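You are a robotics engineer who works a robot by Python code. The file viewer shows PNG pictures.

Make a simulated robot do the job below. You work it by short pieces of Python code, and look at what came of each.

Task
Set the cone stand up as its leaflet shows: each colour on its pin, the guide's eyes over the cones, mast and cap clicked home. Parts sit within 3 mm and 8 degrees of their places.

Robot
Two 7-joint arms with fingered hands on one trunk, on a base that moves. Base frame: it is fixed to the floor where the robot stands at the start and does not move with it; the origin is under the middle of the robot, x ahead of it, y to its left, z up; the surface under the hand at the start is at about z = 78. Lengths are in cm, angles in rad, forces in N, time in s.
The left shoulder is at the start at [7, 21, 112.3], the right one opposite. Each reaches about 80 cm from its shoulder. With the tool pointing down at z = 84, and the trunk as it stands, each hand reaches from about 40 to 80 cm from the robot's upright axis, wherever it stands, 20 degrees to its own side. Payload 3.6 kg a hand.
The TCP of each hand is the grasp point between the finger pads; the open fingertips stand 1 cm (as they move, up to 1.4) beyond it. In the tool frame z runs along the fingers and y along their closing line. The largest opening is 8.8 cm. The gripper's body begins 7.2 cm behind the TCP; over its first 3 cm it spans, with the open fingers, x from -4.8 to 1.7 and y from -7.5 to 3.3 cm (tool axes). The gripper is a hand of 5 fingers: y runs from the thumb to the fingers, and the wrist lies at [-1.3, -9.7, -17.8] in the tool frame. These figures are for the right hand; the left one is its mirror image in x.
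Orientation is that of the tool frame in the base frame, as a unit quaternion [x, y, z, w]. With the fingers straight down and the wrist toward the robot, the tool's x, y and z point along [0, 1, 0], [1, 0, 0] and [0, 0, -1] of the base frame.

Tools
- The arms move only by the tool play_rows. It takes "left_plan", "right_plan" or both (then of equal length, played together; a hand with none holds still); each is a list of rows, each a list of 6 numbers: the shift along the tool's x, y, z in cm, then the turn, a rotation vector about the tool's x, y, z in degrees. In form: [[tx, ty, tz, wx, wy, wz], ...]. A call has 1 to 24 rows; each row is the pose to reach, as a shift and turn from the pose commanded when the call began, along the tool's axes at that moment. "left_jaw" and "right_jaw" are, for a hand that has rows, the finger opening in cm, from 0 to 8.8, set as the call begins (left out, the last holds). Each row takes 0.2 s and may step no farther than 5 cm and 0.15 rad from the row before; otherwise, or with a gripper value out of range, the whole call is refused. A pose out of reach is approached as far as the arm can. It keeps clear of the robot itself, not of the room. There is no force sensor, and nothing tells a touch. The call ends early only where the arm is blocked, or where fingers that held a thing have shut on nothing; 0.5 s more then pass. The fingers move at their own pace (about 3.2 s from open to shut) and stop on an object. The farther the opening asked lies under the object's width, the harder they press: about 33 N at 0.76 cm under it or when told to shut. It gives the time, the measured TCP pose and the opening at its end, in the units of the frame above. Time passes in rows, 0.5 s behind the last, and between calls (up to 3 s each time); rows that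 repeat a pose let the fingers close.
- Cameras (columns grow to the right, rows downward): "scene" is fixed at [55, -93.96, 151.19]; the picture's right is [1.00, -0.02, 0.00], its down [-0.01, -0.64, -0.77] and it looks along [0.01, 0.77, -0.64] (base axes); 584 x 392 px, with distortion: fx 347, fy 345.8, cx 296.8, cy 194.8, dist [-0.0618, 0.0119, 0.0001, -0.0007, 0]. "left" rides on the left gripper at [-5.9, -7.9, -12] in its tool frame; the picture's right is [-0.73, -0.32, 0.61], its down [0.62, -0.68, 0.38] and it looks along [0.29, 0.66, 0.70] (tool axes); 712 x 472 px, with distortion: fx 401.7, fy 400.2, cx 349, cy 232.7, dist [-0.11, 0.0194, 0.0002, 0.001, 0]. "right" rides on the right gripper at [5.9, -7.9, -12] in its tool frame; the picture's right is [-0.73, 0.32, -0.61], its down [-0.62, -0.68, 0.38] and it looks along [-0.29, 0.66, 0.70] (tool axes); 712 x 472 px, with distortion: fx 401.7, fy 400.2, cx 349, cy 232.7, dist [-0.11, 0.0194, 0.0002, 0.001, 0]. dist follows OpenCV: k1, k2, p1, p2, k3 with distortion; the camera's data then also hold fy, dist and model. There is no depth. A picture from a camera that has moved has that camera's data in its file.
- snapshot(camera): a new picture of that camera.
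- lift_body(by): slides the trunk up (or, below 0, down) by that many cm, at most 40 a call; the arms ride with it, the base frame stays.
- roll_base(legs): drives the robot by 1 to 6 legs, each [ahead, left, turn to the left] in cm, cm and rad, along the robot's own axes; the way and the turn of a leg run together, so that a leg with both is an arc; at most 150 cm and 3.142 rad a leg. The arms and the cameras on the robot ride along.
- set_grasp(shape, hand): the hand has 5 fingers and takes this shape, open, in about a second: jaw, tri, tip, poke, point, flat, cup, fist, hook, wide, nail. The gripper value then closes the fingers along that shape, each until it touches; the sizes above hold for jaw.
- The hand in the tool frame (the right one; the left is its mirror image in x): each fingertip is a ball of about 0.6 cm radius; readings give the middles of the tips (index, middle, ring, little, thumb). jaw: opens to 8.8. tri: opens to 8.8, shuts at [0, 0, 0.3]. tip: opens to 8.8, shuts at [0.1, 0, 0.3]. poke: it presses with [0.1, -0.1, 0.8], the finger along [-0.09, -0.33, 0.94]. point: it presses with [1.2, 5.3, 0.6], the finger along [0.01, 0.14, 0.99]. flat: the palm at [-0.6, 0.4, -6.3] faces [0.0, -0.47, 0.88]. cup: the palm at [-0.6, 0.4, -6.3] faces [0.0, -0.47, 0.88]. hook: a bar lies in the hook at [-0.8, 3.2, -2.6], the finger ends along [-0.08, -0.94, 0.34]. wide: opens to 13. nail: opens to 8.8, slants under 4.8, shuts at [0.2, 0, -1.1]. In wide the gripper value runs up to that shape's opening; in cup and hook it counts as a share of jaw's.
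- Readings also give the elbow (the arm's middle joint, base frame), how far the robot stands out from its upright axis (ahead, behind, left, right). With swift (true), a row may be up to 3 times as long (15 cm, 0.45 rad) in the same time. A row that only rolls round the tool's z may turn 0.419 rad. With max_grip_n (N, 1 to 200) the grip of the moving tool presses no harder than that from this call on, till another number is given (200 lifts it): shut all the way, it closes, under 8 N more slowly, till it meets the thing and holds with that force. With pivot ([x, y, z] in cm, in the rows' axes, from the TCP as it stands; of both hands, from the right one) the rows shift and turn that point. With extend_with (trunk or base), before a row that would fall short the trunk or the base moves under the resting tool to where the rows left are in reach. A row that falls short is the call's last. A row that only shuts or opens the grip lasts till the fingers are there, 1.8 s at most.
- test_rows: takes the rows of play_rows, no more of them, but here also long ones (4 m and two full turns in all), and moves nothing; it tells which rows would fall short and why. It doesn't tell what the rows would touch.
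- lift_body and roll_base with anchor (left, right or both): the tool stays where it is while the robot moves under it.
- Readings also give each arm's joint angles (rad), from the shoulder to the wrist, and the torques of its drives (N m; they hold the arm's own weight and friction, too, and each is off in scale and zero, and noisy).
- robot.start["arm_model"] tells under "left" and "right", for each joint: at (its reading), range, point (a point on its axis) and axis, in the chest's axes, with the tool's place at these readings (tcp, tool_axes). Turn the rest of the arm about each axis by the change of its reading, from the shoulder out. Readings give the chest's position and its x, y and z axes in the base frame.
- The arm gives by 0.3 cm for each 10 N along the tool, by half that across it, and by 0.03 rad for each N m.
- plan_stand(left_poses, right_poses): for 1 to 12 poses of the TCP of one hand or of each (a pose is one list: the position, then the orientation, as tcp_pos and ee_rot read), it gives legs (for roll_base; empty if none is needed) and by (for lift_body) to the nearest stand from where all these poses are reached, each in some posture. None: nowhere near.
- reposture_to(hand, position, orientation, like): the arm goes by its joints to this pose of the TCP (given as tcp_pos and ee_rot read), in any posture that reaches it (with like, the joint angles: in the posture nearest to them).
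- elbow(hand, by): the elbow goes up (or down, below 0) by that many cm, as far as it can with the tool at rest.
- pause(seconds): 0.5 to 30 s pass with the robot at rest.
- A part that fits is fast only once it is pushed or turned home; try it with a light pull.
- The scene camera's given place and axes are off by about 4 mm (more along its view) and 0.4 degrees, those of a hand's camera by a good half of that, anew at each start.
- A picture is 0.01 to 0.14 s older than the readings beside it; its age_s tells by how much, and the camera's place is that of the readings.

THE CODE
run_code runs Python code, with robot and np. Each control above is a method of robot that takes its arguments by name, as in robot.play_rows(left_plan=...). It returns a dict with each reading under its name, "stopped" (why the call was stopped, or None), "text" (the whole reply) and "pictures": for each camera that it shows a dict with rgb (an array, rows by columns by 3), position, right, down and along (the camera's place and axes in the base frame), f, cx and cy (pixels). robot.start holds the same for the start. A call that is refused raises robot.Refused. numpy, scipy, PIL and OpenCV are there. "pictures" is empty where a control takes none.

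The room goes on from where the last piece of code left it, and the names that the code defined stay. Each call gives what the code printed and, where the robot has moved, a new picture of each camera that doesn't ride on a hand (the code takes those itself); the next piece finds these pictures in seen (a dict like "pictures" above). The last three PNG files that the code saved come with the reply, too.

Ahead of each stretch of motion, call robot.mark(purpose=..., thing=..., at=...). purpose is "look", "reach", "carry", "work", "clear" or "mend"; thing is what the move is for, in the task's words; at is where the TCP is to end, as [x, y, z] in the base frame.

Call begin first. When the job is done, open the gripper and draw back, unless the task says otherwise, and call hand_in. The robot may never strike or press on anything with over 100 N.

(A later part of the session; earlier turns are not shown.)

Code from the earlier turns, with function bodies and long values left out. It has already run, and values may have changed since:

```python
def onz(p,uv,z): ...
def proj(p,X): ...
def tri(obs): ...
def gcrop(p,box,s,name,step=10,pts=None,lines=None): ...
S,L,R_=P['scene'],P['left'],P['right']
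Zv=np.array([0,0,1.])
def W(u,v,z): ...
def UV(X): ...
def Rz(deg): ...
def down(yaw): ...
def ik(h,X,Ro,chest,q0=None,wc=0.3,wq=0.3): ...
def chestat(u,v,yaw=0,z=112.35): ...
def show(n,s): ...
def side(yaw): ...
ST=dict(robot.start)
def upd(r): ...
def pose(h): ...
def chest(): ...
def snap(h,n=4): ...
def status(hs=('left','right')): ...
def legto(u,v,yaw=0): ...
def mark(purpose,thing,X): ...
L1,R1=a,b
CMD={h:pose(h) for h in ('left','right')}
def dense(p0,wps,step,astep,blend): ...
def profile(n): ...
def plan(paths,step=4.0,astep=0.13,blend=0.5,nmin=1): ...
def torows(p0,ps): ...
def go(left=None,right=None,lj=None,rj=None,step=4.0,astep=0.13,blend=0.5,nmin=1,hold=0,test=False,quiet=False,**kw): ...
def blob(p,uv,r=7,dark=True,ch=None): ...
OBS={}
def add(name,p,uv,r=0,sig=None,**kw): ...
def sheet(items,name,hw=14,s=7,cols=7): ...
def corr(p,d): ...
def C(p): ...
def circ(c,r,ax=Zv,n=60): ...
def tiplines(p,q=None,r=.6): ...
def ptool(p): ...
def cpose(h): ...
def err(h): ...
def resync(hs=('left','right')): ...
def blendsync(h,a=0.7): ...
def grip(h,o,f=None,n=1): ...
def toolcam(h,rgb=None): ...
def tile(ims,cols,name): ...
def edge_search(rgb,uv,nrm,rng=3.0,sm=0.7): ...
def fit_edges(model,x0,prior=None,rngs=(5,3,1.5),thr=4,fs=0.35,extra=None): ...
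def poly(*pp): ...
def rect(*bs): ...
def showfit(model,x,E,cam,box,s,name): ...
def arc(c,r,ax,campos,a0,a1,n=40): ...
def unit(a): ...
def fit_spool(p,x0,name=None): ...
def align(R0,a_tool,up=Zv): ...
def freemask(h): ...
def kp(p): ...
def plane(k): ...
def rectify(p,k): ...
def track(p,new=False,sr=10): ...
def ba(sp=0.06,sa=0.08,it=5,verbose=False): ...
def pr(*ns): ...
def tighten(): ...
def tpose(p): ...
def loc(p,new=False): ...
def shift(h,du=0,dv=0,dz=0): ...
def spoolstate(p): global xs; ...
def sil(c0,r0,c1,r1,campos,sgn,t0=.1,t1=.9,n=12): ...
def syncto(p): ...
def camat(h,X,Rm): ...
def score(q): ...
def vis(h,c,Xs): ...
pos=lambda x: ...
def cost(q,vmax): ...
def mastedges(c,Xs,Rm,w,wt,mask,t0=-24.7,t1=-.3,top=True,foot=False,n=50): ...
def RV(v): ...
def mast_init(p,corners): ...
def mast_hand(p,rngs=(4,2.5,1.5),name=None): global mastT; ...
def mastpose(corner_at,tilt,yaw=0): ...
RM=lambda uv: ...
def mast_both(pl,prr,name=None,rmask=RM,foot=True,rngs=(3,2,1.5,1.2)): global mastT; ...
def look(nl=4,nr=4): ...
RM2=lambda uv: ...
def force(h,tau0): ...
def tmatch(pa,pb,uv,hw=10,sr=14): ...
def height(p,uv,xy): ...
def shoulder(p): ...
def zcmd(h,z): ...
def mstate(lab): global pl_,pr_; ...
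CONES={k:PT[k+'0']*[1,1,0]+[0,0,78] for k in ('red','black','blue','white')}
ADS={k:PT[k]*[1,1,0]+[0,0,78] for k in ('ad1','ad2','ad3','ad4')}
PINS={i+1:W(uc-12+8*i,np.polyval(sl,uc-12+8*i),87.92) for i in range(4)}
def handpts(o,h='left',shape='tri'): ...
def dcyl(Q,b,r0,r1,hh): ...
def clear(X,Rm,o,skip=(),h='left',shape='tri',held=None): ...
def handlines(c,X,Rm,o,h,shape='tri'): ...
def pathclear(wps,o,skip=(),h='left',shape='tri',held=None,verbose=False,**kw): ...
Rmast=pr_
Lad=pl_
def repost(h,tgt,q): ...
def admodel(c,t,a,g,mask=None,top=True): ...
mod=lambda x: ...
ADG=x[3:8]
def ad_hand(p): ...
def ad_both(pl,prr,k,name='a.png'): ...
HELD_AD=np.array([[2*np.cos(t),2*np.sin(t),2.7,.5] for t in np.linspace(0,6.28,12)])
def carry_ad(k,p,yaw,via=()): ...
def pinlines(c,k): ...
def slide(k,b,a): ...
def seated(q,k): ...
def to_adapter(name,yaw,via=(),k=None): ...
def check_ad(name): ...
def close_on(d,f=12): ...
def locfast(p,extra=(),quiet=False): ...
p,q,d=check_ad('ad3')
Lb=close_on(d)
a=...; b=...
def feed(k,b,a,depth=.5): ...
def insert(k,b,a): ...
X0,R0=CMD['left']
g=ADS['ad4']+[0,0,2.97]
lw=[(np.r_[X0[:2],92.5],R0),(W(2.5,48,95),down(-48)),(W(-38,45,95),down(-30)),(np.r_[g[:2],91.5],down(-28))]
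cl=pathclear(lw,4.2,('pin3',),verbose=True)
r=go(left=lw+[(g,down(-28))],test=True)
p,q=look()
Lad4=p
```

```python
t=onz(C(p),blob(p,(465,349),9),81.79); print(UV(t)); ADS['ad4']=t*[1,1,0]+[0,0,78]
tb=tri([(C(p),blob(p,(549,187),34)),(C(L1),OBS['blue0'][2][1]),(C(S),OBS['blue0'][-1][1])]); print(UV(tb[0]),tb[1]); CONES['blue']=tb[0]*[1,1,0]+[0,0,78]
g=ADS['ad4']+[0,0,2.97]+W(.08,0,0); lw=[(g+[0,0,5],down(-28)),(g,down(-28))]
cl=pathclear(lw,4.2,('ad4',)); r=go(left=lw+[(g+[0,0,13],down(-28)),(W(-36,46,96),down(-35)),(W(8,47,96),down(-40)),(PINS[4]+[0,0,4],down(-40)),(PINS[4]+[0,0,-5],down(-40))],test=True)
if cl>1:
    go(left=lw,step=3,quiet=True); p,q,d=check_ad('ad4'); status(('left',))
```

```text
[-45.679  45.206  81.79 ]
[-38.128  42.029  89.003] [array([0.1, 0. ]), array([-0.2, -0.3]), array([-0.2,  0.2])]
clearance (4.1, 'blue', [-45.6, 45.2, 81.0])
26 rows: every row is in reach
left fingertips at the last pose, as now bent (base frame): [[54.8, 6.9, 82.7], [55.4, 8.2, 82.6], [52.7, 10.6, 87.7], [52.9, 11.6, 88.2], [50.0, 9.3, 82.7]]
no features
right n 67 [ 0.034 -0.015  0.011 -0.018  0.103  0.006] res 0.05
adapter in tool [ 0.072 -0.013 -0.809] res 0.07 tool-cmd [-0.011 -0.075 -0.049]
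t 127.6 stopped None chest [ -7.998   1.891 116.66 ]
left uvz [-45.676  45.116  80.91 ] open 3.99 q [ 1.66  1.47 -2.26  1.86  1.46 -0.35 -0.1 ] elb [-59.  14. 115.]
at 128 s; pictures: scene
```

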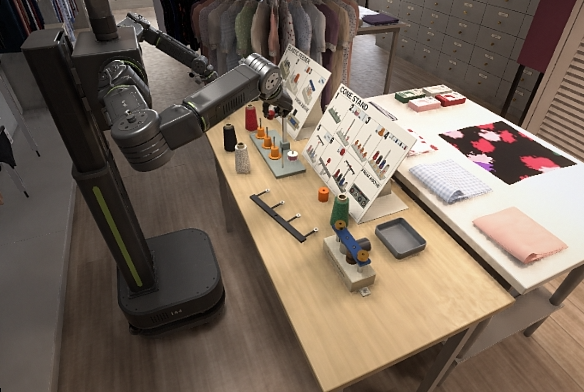

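```python
Lb=close_on(d)
del ADS['ad4']; lw=carry_ad(4,Lb,-42,[W(-42,46,96),W(-2,47,96),W(8,48,96)]); lw[0]=(lw[0][0]+[0,0,1],lw[0][1]); cl=pathclear(lw,2,('pin4',),held=HELD_AD,verbose=True,step=4); r=go(left=lw+[(lw[-1][0]-[0,0,9],lw[-1][1])],test=True)
if cl>.8 and 'every row' in r['text']:
    mark('carry','adapter',PINS[4]+[0,0,-5.3]); go(left=lw,step=4)
    pl_,pr_=look(); b,a=ad_both(pl_,pr_,4); gcrop(pl_,(0,0,712,472),2,'b.png',0)
```

```text
left t 129.4 open 1.98 [[-0.68, 1.46, 0.3], [0.81, 1.57, 0.38], [2.14, -0.49, -5.08], [2.99, -0.64, -5.57], [-0.08, -1.67, 0.11]] None
adapter in hand [ 0.128 -0.195 -0.889  0.01   0.004] res 0.09
[(2.9, 'blue'), (3.1, 'blue'), (3.3, 'blue'), (3.5, 'blue'), (3.7, 'blue'), (3.7, 'blue'), (3.8, 'blue'), (3.7, 'blue'), (3.8, 'blue'), (3.8, 'blue'), (3.8, 'blue'), (3.9, 'blue'), (4.5, 'blue'), (5.7, 'blue'), (5.3, 'red'), (4.3, 'red'), (3.9, 'red'), (3.9, 'red'), (4.1, 'red'), (5.0, 'red'), (5.7, 'pin1'), (5.5, 'pin1'), (5.7, 'black'), (5.9, 'pin2'), (5.5, 'pin2'), (5.1, 'mast'), (4.1, 'mast'), (4.0, 'mast'), (4.8, 'mast'), (5.4, 'pin3'), (5.7, 'pin3'), (5.9, 'pin3'), (5.9, 'pin3'), (5.5, 'pin3'), (5.5, 'pin3')]
clearance (2.9, 'blue', [-45.6, 45.2, 81.0])
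24 rows: every row is in reach
left fingertips at the last pose, as now bent (base frame): [[53.9, 7.0, 82.1], [54.5, 8.4, 82.0], [52.8, 10.4, 87.5], [53.1, 11.2, 88.0], [51.1, 8.8, 82.2]]
t 135.1 stopped None chest [ -7.706   1.84  116.89 ]
left uvz [11.774 52.034 91.46 ] open 1.93 q [ 1.46 -0.07 -1.69  1.37  0.98 -0.99  0.9 ] elb [-24.  39. 113.]
  left meas-cmd [-0.219 -0.006  0.056] deg [ 0.003 -0.115  0.19 ]
left n 42 [ 0.037 -0.124  0.005 -0.062 -0.016  0.011] res 0.10
right n 44 [ 0.042 -0.055  0.073 -0.01   0.051 -0.008] res 0.04
adapter in hand [ 0.236 -0.212 -0.886  0.015 -0.007] res 0.07
 one cam: bottom-pin [-0.136  0.091  0.479] axis [-0.014 -0.007  1.   ]
 both: bottom-pin [-0.137  0.101  0.472] axis [-0.014 -0.008  1.   ] res 0.18 tool-cmd [-0.096  0.009 -0.019]
at 135 s; pictures: scene, a.png, b.png
```

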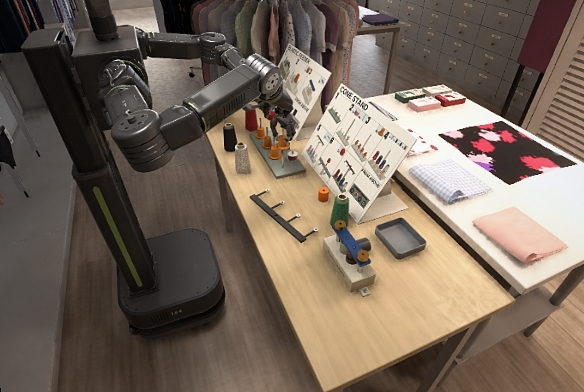

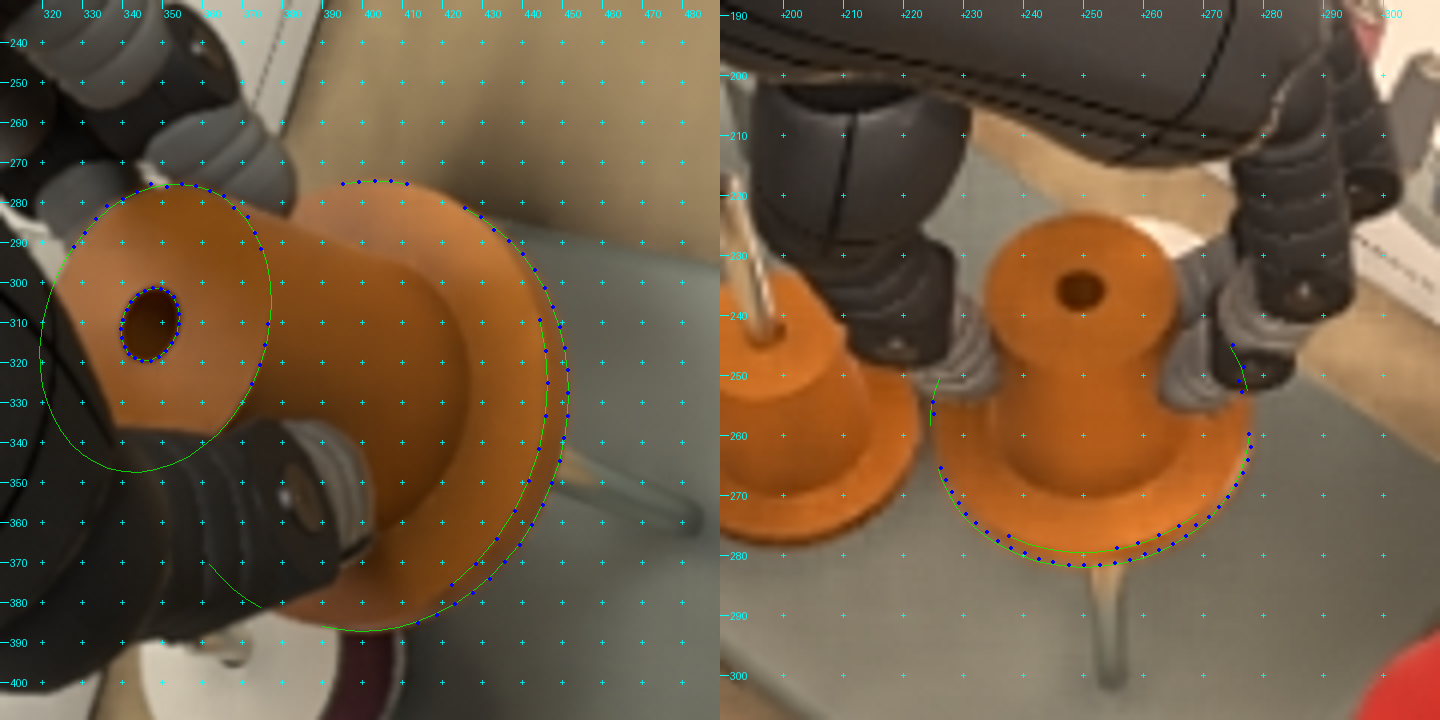

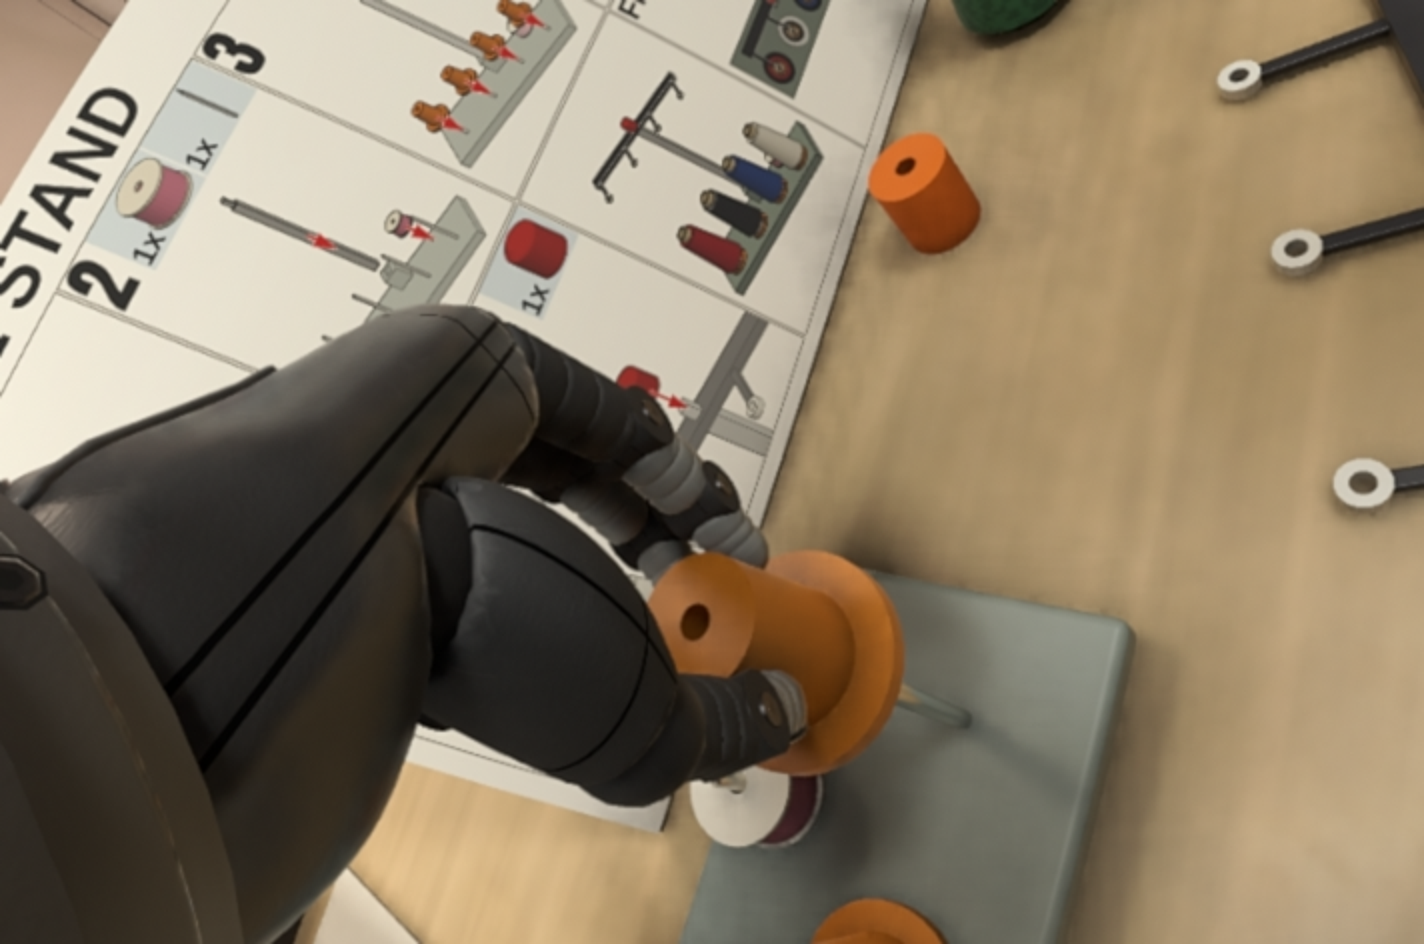

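```python
Lg0=pl_
print(insert(4,b,a))
```

```text
left n 40 [ 0.171  0.03  -0.066 -0.042 -0.04  -0.055] res 0.09
right n 44 [ 0.032 -0.056  0.071 -0.009  0.056 -0.024] res 0.04
adapter in hand [ 0.153 -0.228 -0.895 -0.005 -0.009] res 0.08
 one cam: bottom-pin [ 0.045 -0.065 -0.42 ] axis [ 0.012 -0.015  1.   ]
 both: bottom-pin [ 0.046 -0.054 -0.428] axis [ 0.012 -0.016  1.   ] res 0.17 tool-cmd [-0.056 -0.038  0.098]
left n 24 [ 0.091 -0.069 -0.002 -0.093 -0.057 -0.029] res 0.09
right n 69 [ 0.027 -0.044  0.083  0.008  0.065 -0.029] res 0.04
stopped None tool-cmd [-0.054 -0.024  0.07 ]
adapter 4 off its seat by [0.001 0.003 0.037] res 0.15
True
at 138 s; pictures: scene, a.png, b.png
```

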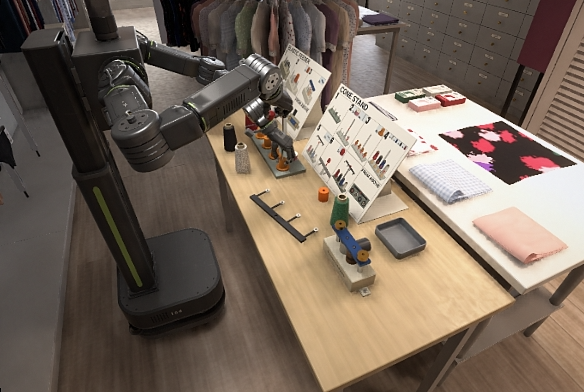

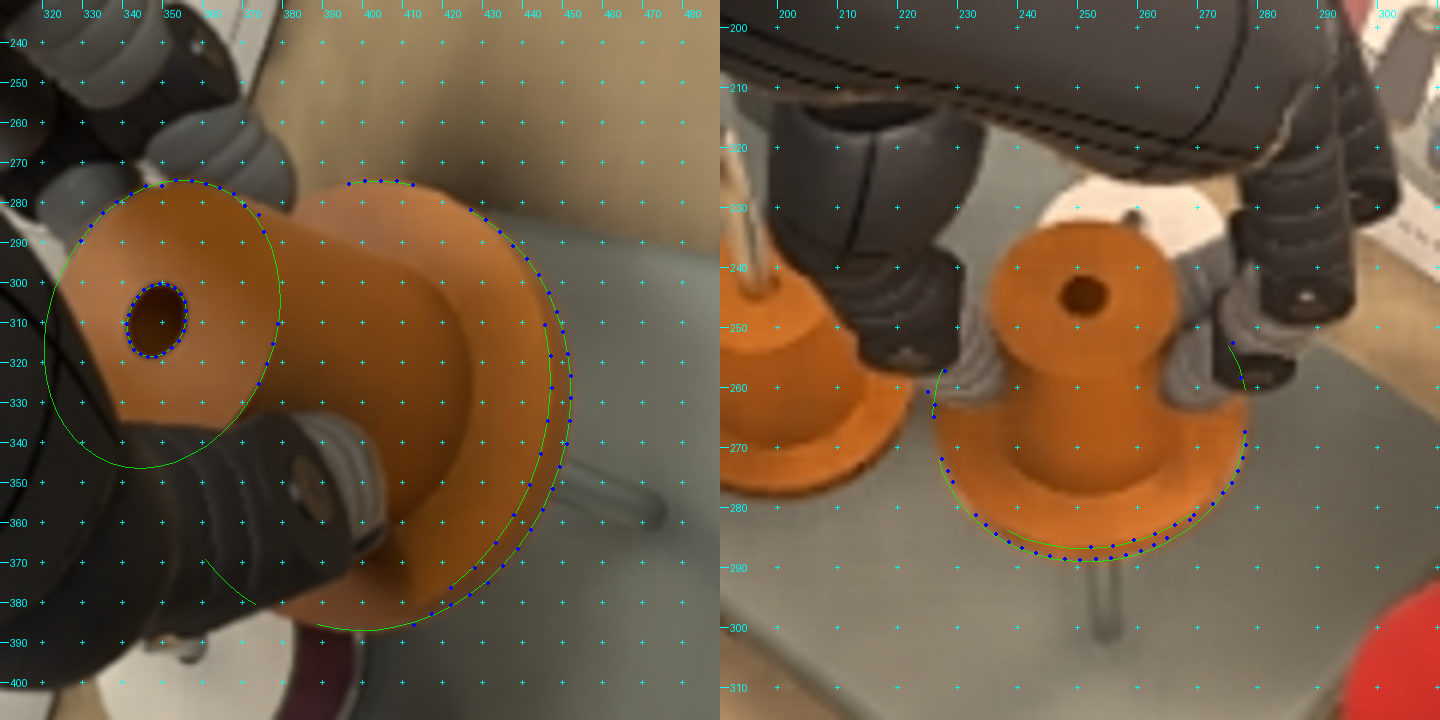

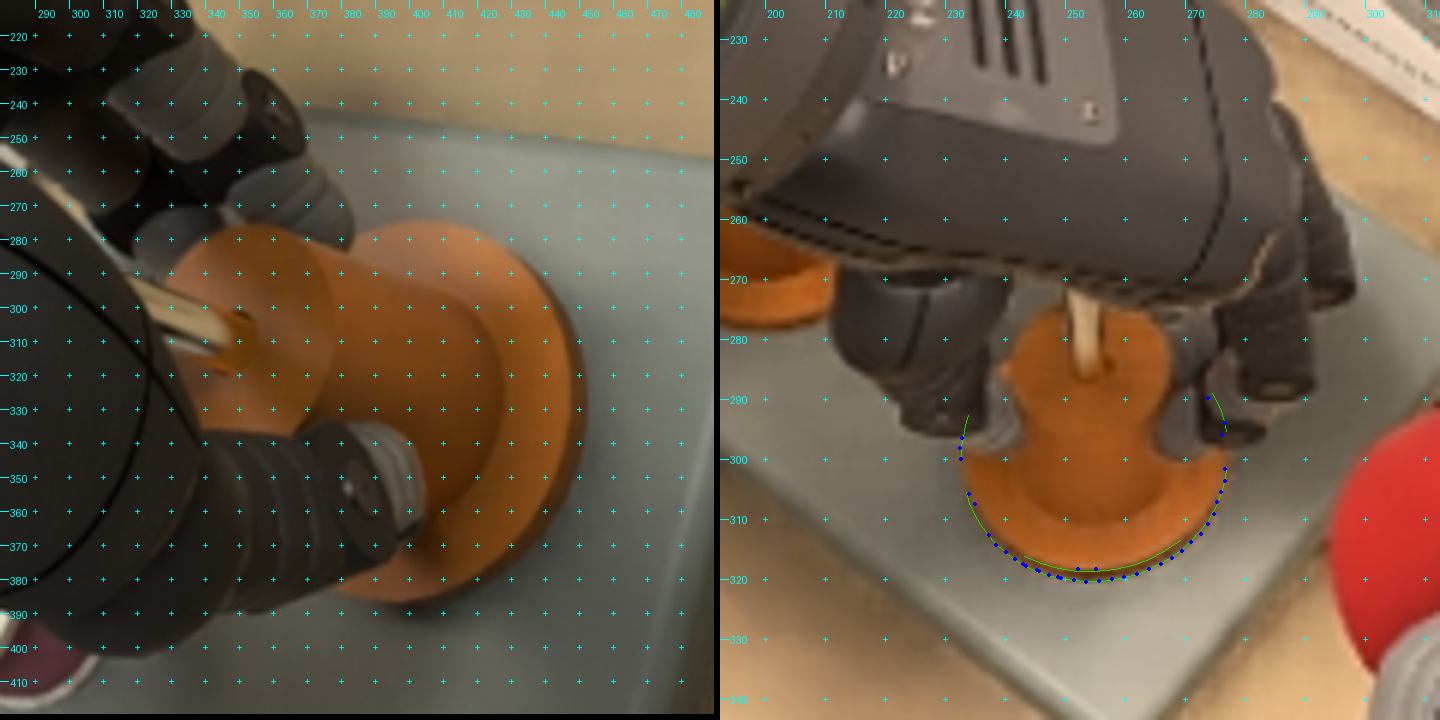

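```python
def conemodel(c,t,a,g,mask=None,parts='abcde'):
    ri,ro,h1,r1,h2,r2=g; cp=c['position']; o=[]
    if 'a' in parts: o+=[(c,arc(t,ri,a,cp,0,360,40),mask)]
    if 'b' in parts: o+=[(c,arc(t,ro,a,cp,100,260,20),mask)]
    if 'c' in parts: o+=[(c,arc(t-h1*a,r1,a,cp,-130,130,30),mask)]
    if 'd' in parts: o+=[(c,sil(t-h2*a,r2,t-h1*a,r1,cp,s,.05,.95,20),mask) for s in (1,-1)]
    if 'e' in parts: o+=[(c,arc(t-h2*a,r2,a,cp,-85,85,30),mask)]
    return o
c1,c2,c3,c4=C(Lad),C(Rmast),C(Lad4),C(L)
mod=lambda x:conemodel(c1,x[:3],Zv,x[6:])+conemodel(c2,x[:3],Zv,x[6:])+conemodel(c4,x[:3],Zv,x[6:])+conemodel(c3,x[3:6],Zv,x[6:])
x,E,m,sd=fit_edges(mod,np.r_[onz(c1,(592,113),89),CONES['blue']+[0,0,11],.88,1.15,1,1.85,10.2,2.7],rngs=(6,4,2,1.5),thr=3); print(UV(x[:3]),UV(x[3:6]),x[6:],m); CG=x[6:]; CONES['red']=x[:3]*[1,1,0]+[0,0,78]; CH=x[2]-78
tile([showfit(mod,x,E,c1,(520,75,700,280),3.5,None),showfit(mod,x,E,c2,(0,85,90,187),7,None)],2,'a.png')
cr=C(Rmast)
for k in ('black','white'):
    t=CONES[k]+[0,0,CH]; mod=lambda x:conemodel(cr,t+np.r_[x,0],Zv,CG,None,'de')
    x,E,m,sd=fit_edges(mod,[0,0],rngs=(5,3,1.5),thr=3); print(k,UV(t+np.r_[x,0]),m,sd); CONES[k]=CONES[k]+np.r_[x,0]
gcrop(R1,(135,70,240,180),10,'b.png',0)
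```

```text
[-22.463  50.895  88.924] [-38.101  42.091  88.962] [ 0.979  0.98   1.016  2.046 10.231  2.781] 0.12712168452913275
black [-9.702 38.528 88.924] 0.062166824514996735 [0.007 0.011]
white [ 5.669 38.956 88.924] 0.17773680590823487 [0.006 0.012]
at 138 s; pictures: a.png, b.png
```

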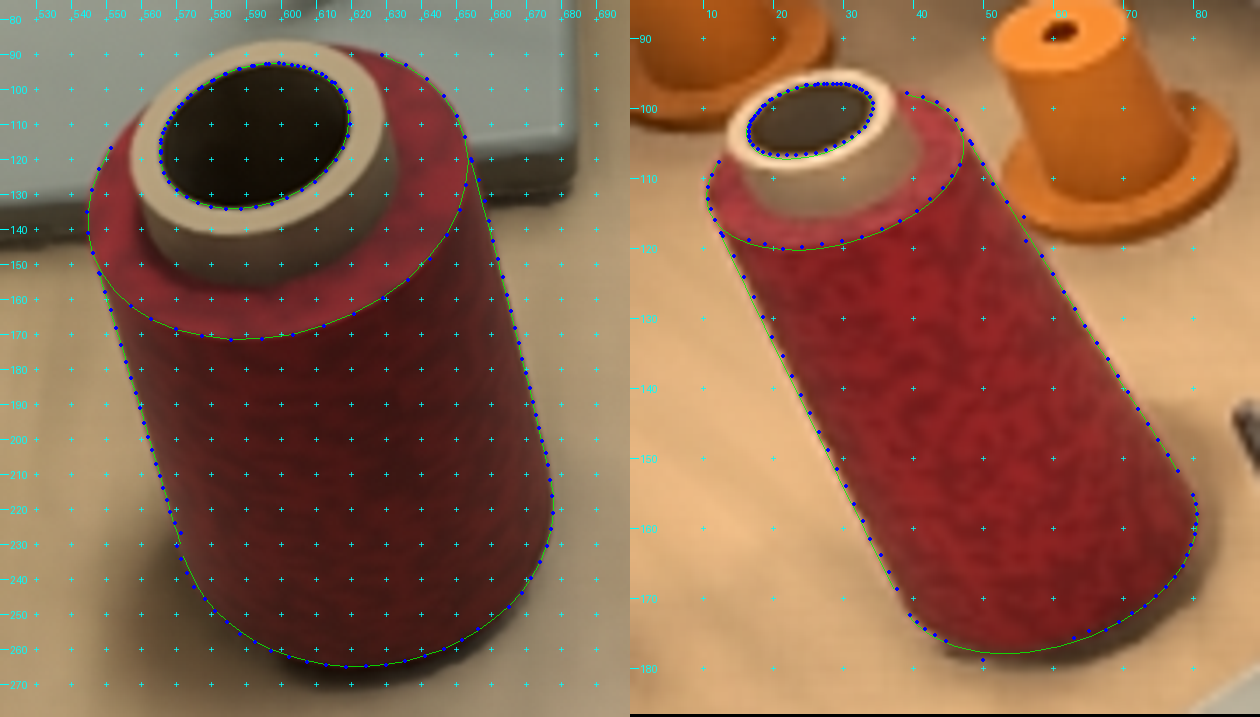

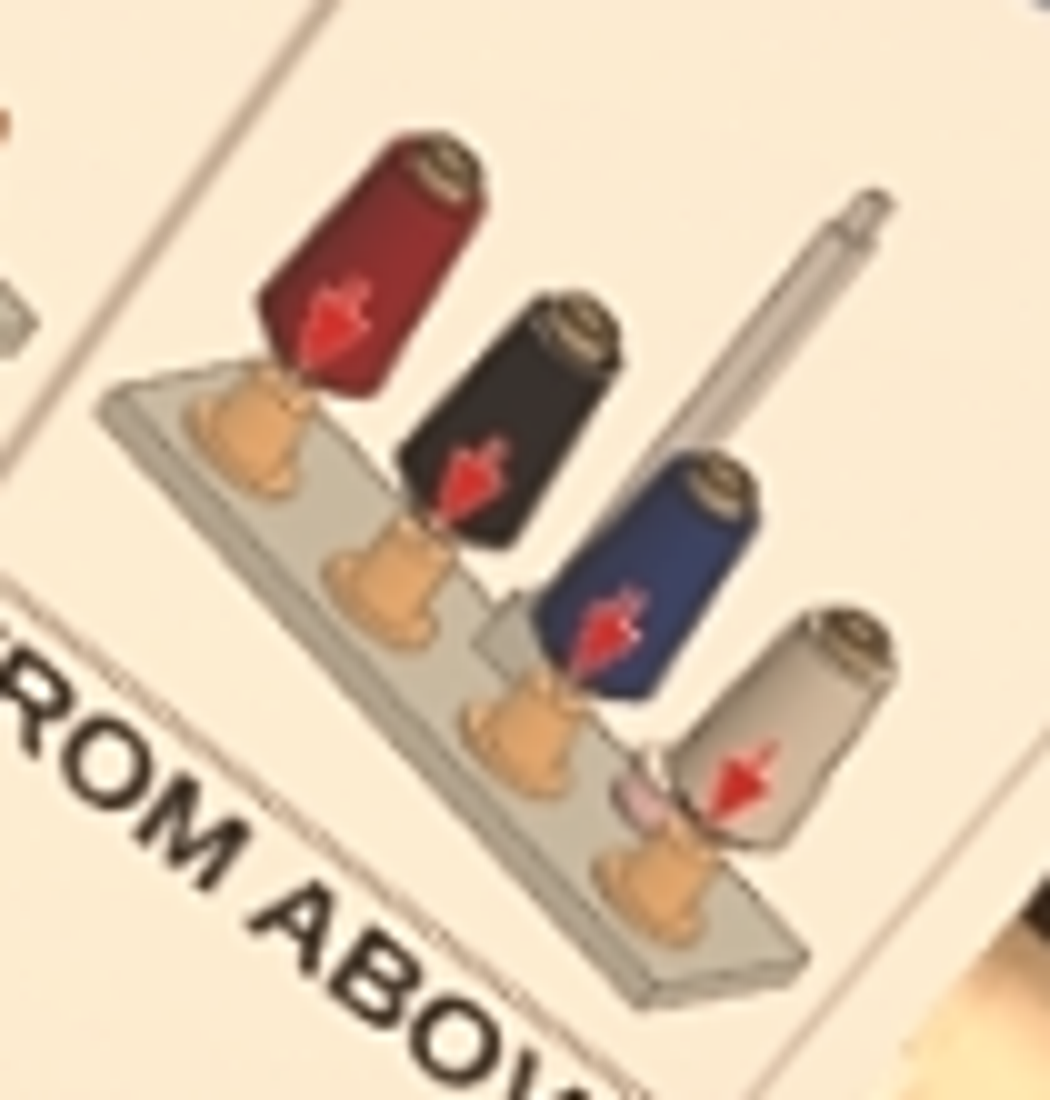

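```python
CG[1]=1.3; CH=10.95
def to_cone(name,yaw,via=(),skip=(),zup=92):
    X0,R0=CMD['left']; g=CONES[name]+[0,0,9.15]
    lw=[(np.r_[X0[:2],zup],R0)]+[(v,down(y)) for v,y in via]+[(g+[0,0,6],down(yaw)),(g,down(yaw))]
    cl=pathclear(lw,5.8,(name,)+tuple(skip),verbose=True,blend=.4); print(pathclear(lw[:-1],5.8,skip,blend=.4)); r=go(left=lw,test=True)
    assert cl>.3 and 'every row' in r['text']; return lw
CM0=poly([(300,235),(345,250),(385,255),(560,255),(560,420),(425,420),(425,370),(350,350),(325,295),(300,268)])
def check_cone(name):
    p,q=look(); c=C(p); t=CONES[name]+[0,0,CH]
    mod=lambda x:conemodel(c,t+x,Zv,CG,CM0)
    x,E,m,sd=fit_edges(mod,np.zeros(3),prior=[1,1,.1],rngs=(6,4,2,1.2),thr=3); X,Rm=tpose(p); d=Rm.T@(t+x-2*Zv-X)
    print('cone in tool',d,'res %.2f'%m,'tool-cmd',UV(X-CMD['left'][0]),ST['left_opening']); return showfit(mod,x,E,c,(270,200,540,430),3,None),q,d
lw=to_cone('black',-35,[(W(8,47,94),-40)],('pin4',))
mark('clear','adapter',lw[0][0]); grip('left',3.9)
mark('reach','black cone',lw[-1][0]); go(left=lw,lj=5.9,step=3.5,blend=.4)
im,q,d=check_cone('black'); tile([im,seated(q,4)],2,'a.png')
```

```text
[(4.4, 'pin3'), (4.8, 'pin3'), (5.0, 'pin3'), (5.0, 'pin3'), (5.2, 'pin3'), (5.4, 'pin3'), (5.7, 'pin3'), (6.0, 'pin3'), (6.3, 'pin3'), (6.6, 'pin3'), (6.9, 'white'), (6.2, 'white'), (5.6, 'white'), (5.2, 'white'), (4.9, 'white'), (4.8, 'white'), (4.9, 'white'), (5.1, 'white'), (5.5, 'white'), (6.1, 'white'), (6.3, 'white'), (6.4, 'white'), (6.6, 'white'), (7.0, 'white'), (7.5, 'white'), (8.2, 'white'), (9.0, 'white'), (9.7, 'pin2'), (10.0, 'pin2'), (10.0, 'pin2'), (9.7, 'pin1'), (9.1, 'pin1'), (8.6, 'pin1'), (8.2, 'pin1'), (8.2, 'pin1')]
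clearance (4.4, 'pin3', [12.1, 52.1, 82.5])
clearance (3.3, 'black', [-8.5, 39.1, 93.2])
3.3
13 rows: every row is in reach
left fingertips at the last pose, as now bent (base frame): [[33.3, 22.4, 86.9], [33.9, 23.8, 86.8], [32.2, 25.5, 92.7], [32.4, 26.5, 93.1], [30.5, 23.8, 86.9]]
left t 139.8 open 3.9 [[-0.7, 2.5, 0.3], [0.83, 2.59, 0.38], [2.15, -0.62, -4.73], [3.14, -0.62, -5.26], [-0.01, -2.57, 0.23]] None
t 143.2 stopped None chest [ -7.996   1.923 116.67 ]
left uvz [-9.845 38.52  87.23 ] open 5.85 q [ 1.42  0.63 -1.89  2.36  0.53 -1.17  1.37] elb [-45.  35. 112.]
  left meas-cmd [-0.144 -0.008  0.08 ] deg [-0.077 -0.143 -0.347]
left n 22 [-0.147  0.073  0.037  0.006 -0.082 -0.06 ] res 0.09
right n 68 [ 0.027 -0.045  0.076  0.007  0.068 -0.024] res 0.04
cone in tool [-0.177  0.009  0.225] res 0.07 tool-cmd [-0.166  0.084  0.092] 5.85
adapter 4 off its seat by [-0.002  0.001  0.121] res 0.19
at 143 s; pictures: scene, a.png
```

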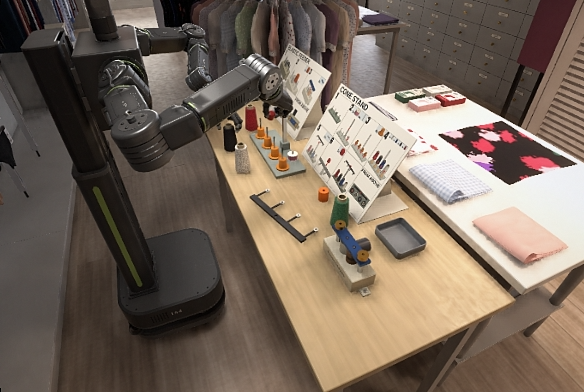

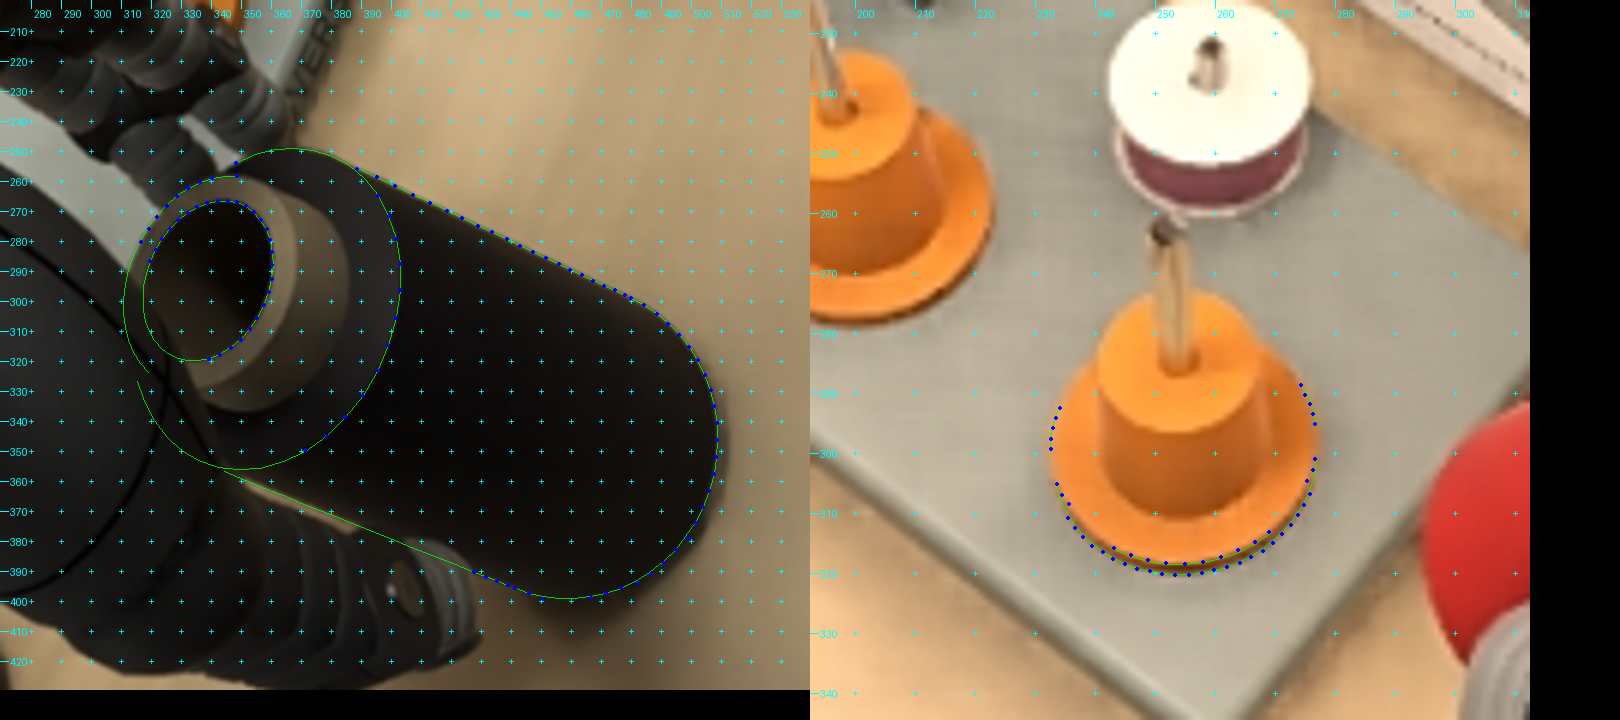

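```python
for k in (2,3): print(k,[(y,*min(clear(PINS[k]+[0,0,dz],down(y),5.2,('pin%d'%k,)) for dz in (1.2,10))) for y in range(-75,-39,5)])
Lb=close_on(d,20)
CM=poly([(300,235),(345,250),(385,250),(560,250),(560,420),(422,420),(422,360),(400,345),(345,342),(325,295),(300,268)])
def cone_hand(p,x0=(0,-.1,-1.8,0,0),name=None):
    c=toolcam('left',p['rgb']); mod=lambda x:conemodel(c,x[:3],unit([x[3],x[4],-1]),CG,CM)
    x,E,m,sd=fit_edges(mod,x0,prior=[.4,.4,.3,.1,.1],rngs=(8,5,3,2,1.2),thr=3); print('cone in hand',x,'res %.2f'%m)
    if name: showfit(mod,x,E,c,(270,200,540,430),3,name)
    return x[:3],unit([x[3],x[4],-1])
HELD_C=np.array([[r*np.cos(t),r*np.sin(t),z,.7] for t in np.linspace(0,6.28,12) for r,z in ((2.1,8.4),(1.8,4.5))])
def cone_both(pl,prr,k,name='a.png'):
    t,a=cone_hand(pl); X,Rm=tpose(pl); t=X+Rm@t; a=Rm@a; cl,cr=C(pl),C(prr)
    print(' one cam: bottom-pin',UV(t-CH*a-PINS[k]),'axis',UV(a))
    mod=lambda x:conemodel(cl,t+x[:3],unit(a+[x[3],x[4],0]),CG,CM)+conemodel(cr,t+x[:3],unit(a+[x[3],x[4],0]),CG,None,'de')
    x,E,m,sd=fit_edges(mod,np.zeros(5),prior=[.3,.3,.3,.1,.1],rngs=(2,1.2),thr=3)
    u,v=proj(cr,t-7*a)[0].astype(int)
    if name: tile([showfit(mod,x,E,cl,(280,200,540,430),3,None),showfit(mod,x,E,cr,(u-85,v-85,u+85,v+85),4,None)],2,name)
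    t2=t+x[:3]; a2=unit(a+[x[3],x[4],0]); print(' both: bottom-pin',UV(t2-CH*a2-PINS[k]),'axis',UV(a2),'res %.2f'%m,'tool-cmd',UV(X-CMD['left'][0]))
    return t2-CH*a2,a2
def carry_cone(name,k,p,yaw,via=(),lift=4):
    t,a=cone_hand(p,name='b.png'); Rs=align(down(yaw),a); bot=t-CH*a; X0,R0=CMD['left']; CONES.pop(name,None)
    lw=[(X0+[0,0,lift],R0)]+[(v,down(y)) for v,y in via]+[(PINS[k]+[0,0,2.6]-Rs@bot,Rs),(PINS[k]+[0,0,.4]-Rs@bot,Rs)]
    cl=pathclear(lw,3.6,(),held=HELD_C,verbose=True,step=3.2,blend=.4); r=go(left=lw+[(lw[-1][0]-[0,0,8.5],Rs)],test=True)
    assert cl>.6 and 'every row' in r['text']
    mark('carry',name+' cone',PINS[k]+[0,0,1.2]); go(left=lw,step=3.2,blend=.4)
    p,q=look(); return cone_both(p,q,k)
b,a=carry_cone('black',2,Lb,-60,[(W(-7.5,45,99.5),-52)])
```

```text
2 [(-75, 1.0, 'mast'), (-70, 1.3, 'mast'), (-65, 1.3, 'mast'), (-60, 1.0, 'mast'), (-55, 0.8, 'mast'), (-50, 0.6, 'mast'), (-45, 0.5, 'mast'), (-40, 0.5, 'mast')]
3 [(-75, 0.7, 'mast'), (-70, 1.0, 'mast'), (-65, 1.1, 'mast'), (-60, 1.1, 'mast'), (-55, 1.2, 'mast'), (-50, 1.2, 'mast'), (-45, 1.0, 'mast'), (-40, 0.9, 'mast')]
3.45 [[-0.69, 2.36, 0.31], [0.86, 2.24, 0.27], [2.14, -0.67, -4.93], [2.98, -0.67, -5.43], [-0.05, -2.55, 0.18]]
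cone in hand [-0.069 -0.168 -1.874 -0.012  0.   ] res 0.08
[(8.2, 'pin1'), (8.4, 'pin1'), (8.6, 'pin1'), (8.9, 'pin1'), (9.1, 'pin1'), (9.4, 'pin1'), (9.5, 'pin1'), (9.7, 'pin1'), (9.5, 'pin1'), (9.1, 'pin1'), (8.7, 'pin1'), (8.3, 'pin1'), (7.9, 'pin1'), (7.6, 'pin1'), (7.2, 'pin1'), (6.8, 'pin2'), (6.4, 'pin2'), (6.0, 'pin2'), (5.7, 'pin2'), (5.3, 'pin2'), (5.0, 'pin2'), (4.5, 'pin2'), (4.0, 'pin2'), (3.6, 'pin2'), (3.1, 'pin2'), (2.8, 'pin2'), (2.6, 'pin2'), (2.5, 'pin2'), (2.5, 'pin2'), (2.1, 'mast'), (1.6, 'mast'), (1.3, 'mast'), (1.1, 'mast'), (1.1, 'mast'), (1.0, 'mast')]
clearance (1.0, 'mast', [-4.1, 52.0, 97.5])
11 rows: every row is in reach
left fingertips at the last pose, as now bent (base frame): [[48.1, 21.2, 88.7], [49.1, 22.4, 88.7], [47.6, 25.2, 93.9], [48.1, 26.0, 94.4], [44.8, 24.7, 88.8]]
t 147.4 stopped None chest [ -7.845   2.003 116.89 ]
left uvz [-4.192 52.102 97.69 ] open 3.18 q [ 1.65  0.48 -1.71  1.76  1.44 -0.83  0.32] elb [-41.  37. 119.]
  left meas-cmd [-0.085  0.068  0.215] deg [-0.205 -0.041  0.098]
left n 66 [ 0.063  0.04  -0.011  0.021 -0.094  0.007] res 0.08
right n 54 [ 0.019 -0.058  0.078  0.004  0.072 -0.029] res 0.04
cone in hand [-0.099 -0.247 -1.837 -0.021 -0.012] res 0.08
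 one cam: bottom-pin [-0.059  0.03   0.481] axis [-0.005 -0.011  1.   ]
 both: bottom-pin [-0.055  0.045  0.452] axis [-0.004 -0.011  1.   ] res 0.17 tool-cmd [-0.067 -0.033  0.116]
at 147 s; pictures: scene, b.png, a.png
```

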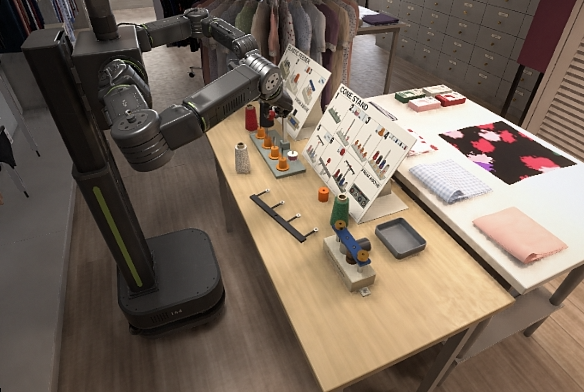

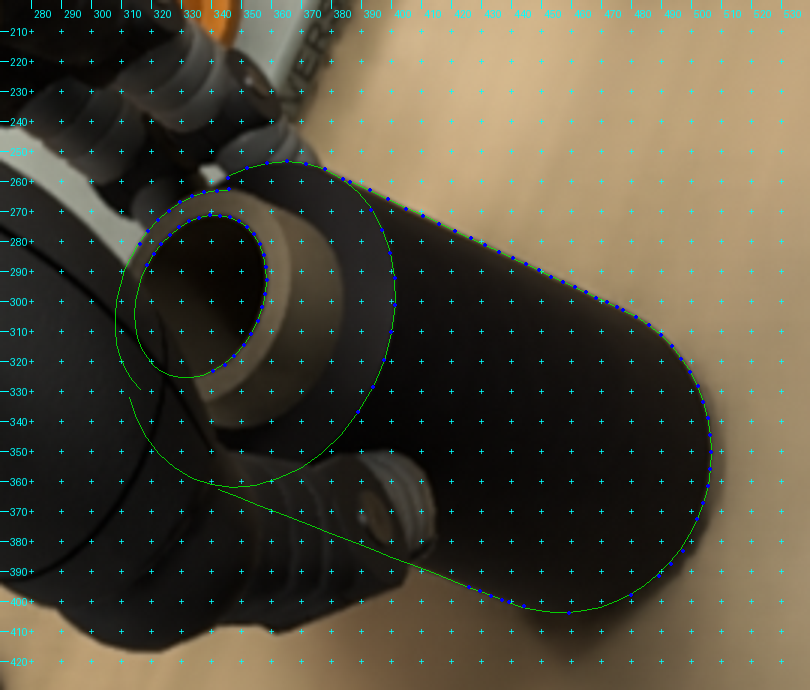

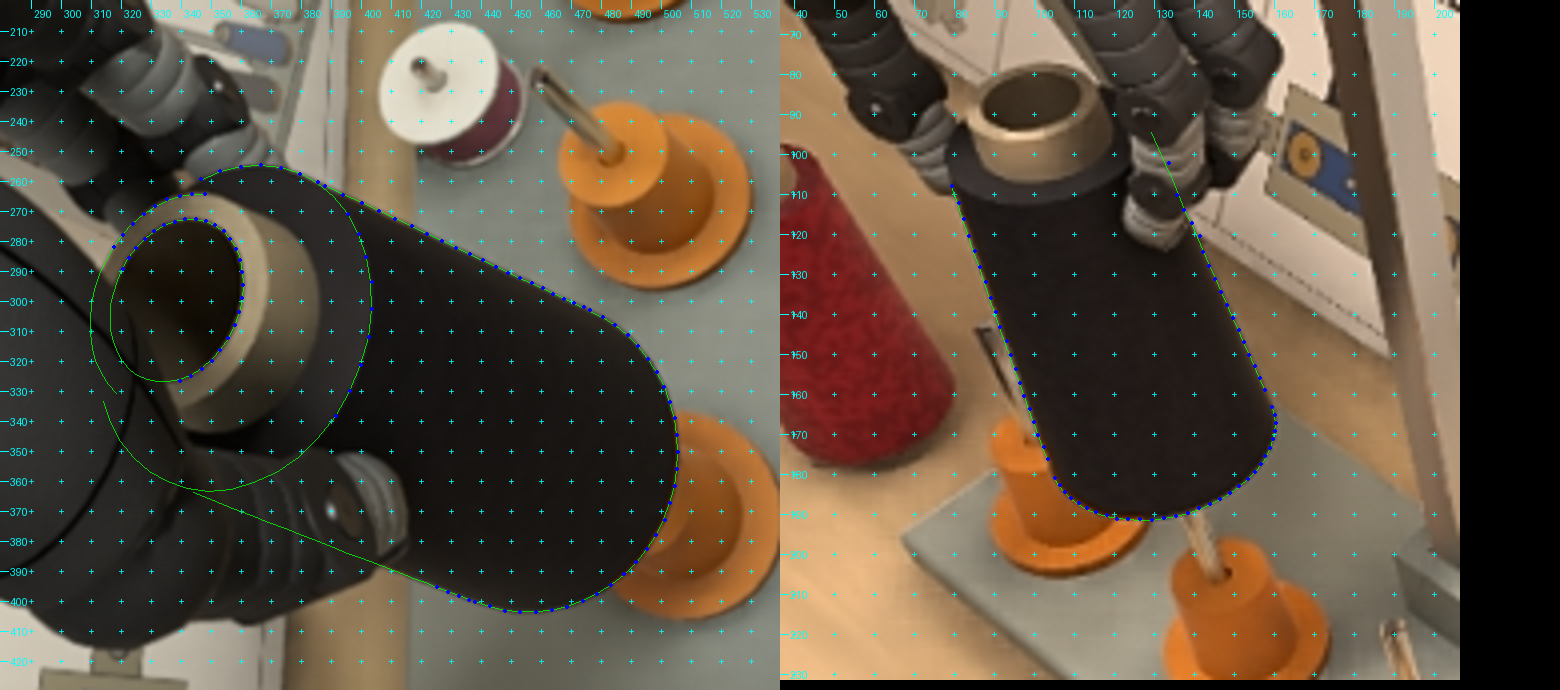

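```python
SEAT=79.62+ADG[3]-ADG[2]
def cone_seated(q,k,parts='abcde'):
    cr=C(q); t=np.r_[PINS[k][:2],SEAT+CH]
    mod=lambda x:conemodel(cr,t+x,Zv,CG,None,parts)
    x,E,m,sd=fit_edges(mod,np.zeros(3),prior=[.02,.02,1],rngs=(4,2,1.2),thr=3); print('cone',k,'off its seat by',UV(x),'res %.2f'%m)
    u,v=proj(cr,t-6*Zv)[0].astype(int); return showfit(mod,x,E,cr,(u-85,v-85,u+85,v+85),4,None)
def lower_cone(k,b,a,dyaw=0):
    X0,R0=CMD['left']; dR=Rz(dyaw)@align(np.eye(3),a); X1=b+dR@(X0-b); R1=dR@R0; d=PINS[k]-b
    go(left=[(X1+np.r_[d[:2],-2.5],R1),(X1+np.r_[d[:2],SEAT+.03-b[2]],R1)],step=1.3,blend=.2,quiet=True)
    p,q=look(); print('stopped',ST['stopped']); b,a=cone_both(p,q,k); print('bottom over seat',b[2]-SEAT); return b,a
b,a=lower_cone(2,b,a,-6)
```

```text
left n 57 [ 0.079 -0.095  0.1   -0.061 -0.099 -0.041] res 0.08
right n 55 [ 0.039 -0.059  0.09   0.001  0.057 -0.025] res 0.03
stopped None
cone in hand [-0.094 -0.246 -1.86  -0.018 -0.008] res 0.08
 one cam: bottom-pin [ 0.058 -0.002 -7.837] axis [-0.    -0.002  1.   ]
 both: bottom-pin [ 0.075  0.023 -7.894] axis [ 0.001 -0.001  1.   ] res 0.16 tool-cmd [ 0.008 -0.025  0.1  ]
bottom over seat 0.00703572991034207
at 150 s; pictures: scene, a.png
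```

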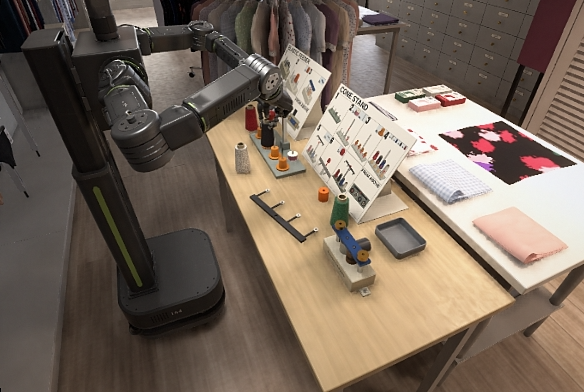

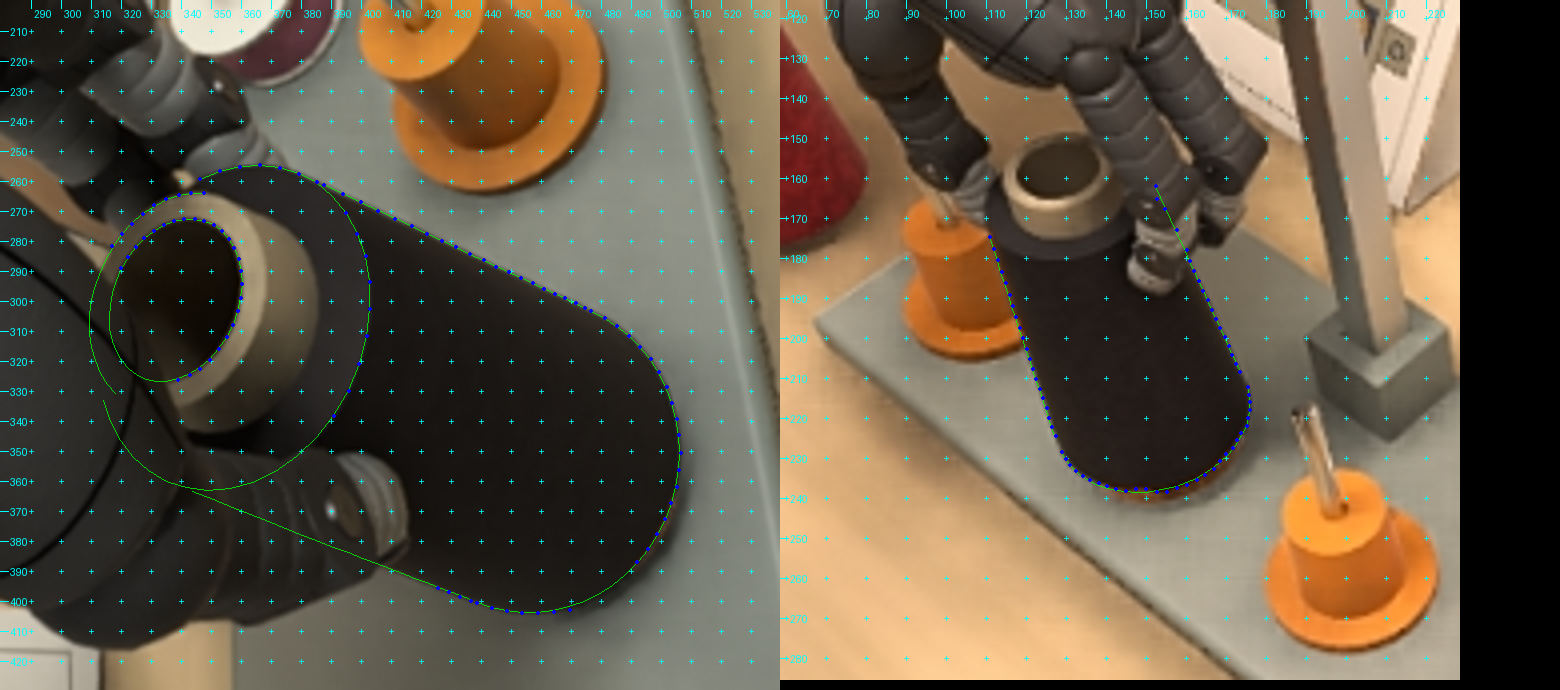

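```python
CONES['black']=np.r_[PINS[2][:2],SEAT]
lw=to_cone('red',-40,[(W(-10,51,95.5),-60)],(),zup=94.5)
mark('clear','black cone',lw[0][0]); grip('left',5.3)
mark('reach','red cone',lw[-1][0]); go(left=lw,lj=5.9,step=3.5,blend=.4)
im,q,d=check_cone('red'); tile([im,cone_seated(q,2)],2,'a.png'); print(shoulder(q))
```

```text
[(0.1, 'black'), (0.6, 'black'), (0.7, 'black'), (0.8, 'black'), (1.1, 'mast'), (1.1, 'mast'), (1.2, 'mast'), (1.4, 'mast'), (1.8, 'mast'), (2.4, 'mast'), (3.0, 'black'), (3.1, 'black'), (3.2, 'black'), (3.3, 'black'), (3.6, 'black'), (4.0, 'black'), (4.5, 'black'), (5.1, 'black'), (5.7, 'pin1'), (5.5, 'pin1'), (5.4, 'pin1'), (5.5, 'pin1'), (5.7, 'pin1'), (6.1, 'pin1'), (6.5, 'pin1'), (6.9, 'pin1'), (7.2, 'pin1'), (7.3, 'pin1'), (7.3, 'pin1'), (7.1, 'pin1'), (6.8, 'pin1'), (6.5, 'pin1'), (6.2, 'pin1'), (5.9, 'pin1'), (5.8, 'pin1')]
clearance (0.1, 'black', [-4.0, 52.1, 89.1])
clearance (0.1, 'black', [-4.0, 52.1, 89.1])
0.1
10 rows: every row is in reach
left fingertips at the last pose, as now bent (base frame): [[40.8, 38.5, 86.9], [41.3, 39.9, 86.9], [39.2, 41.9, 92.7], [39.4, 42.9, 93.1], [36.5, 40.6, 87.0]]
Traceback (most recent call last):
  File "code85", line 3, in <module>
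    lw=to_cone('red',-40,[(W(-10,51,95.5),-60)],(),zup=94.5)
  File "code82", line 7, in to_cone
    assert cl>.3 and 'every row' in r['text']; return lw
           ^^^^^^^^^^^^^^^^^^^^^^^^^^^^^^^^^^
AssertionError
at 150 s; pictures: scene
```

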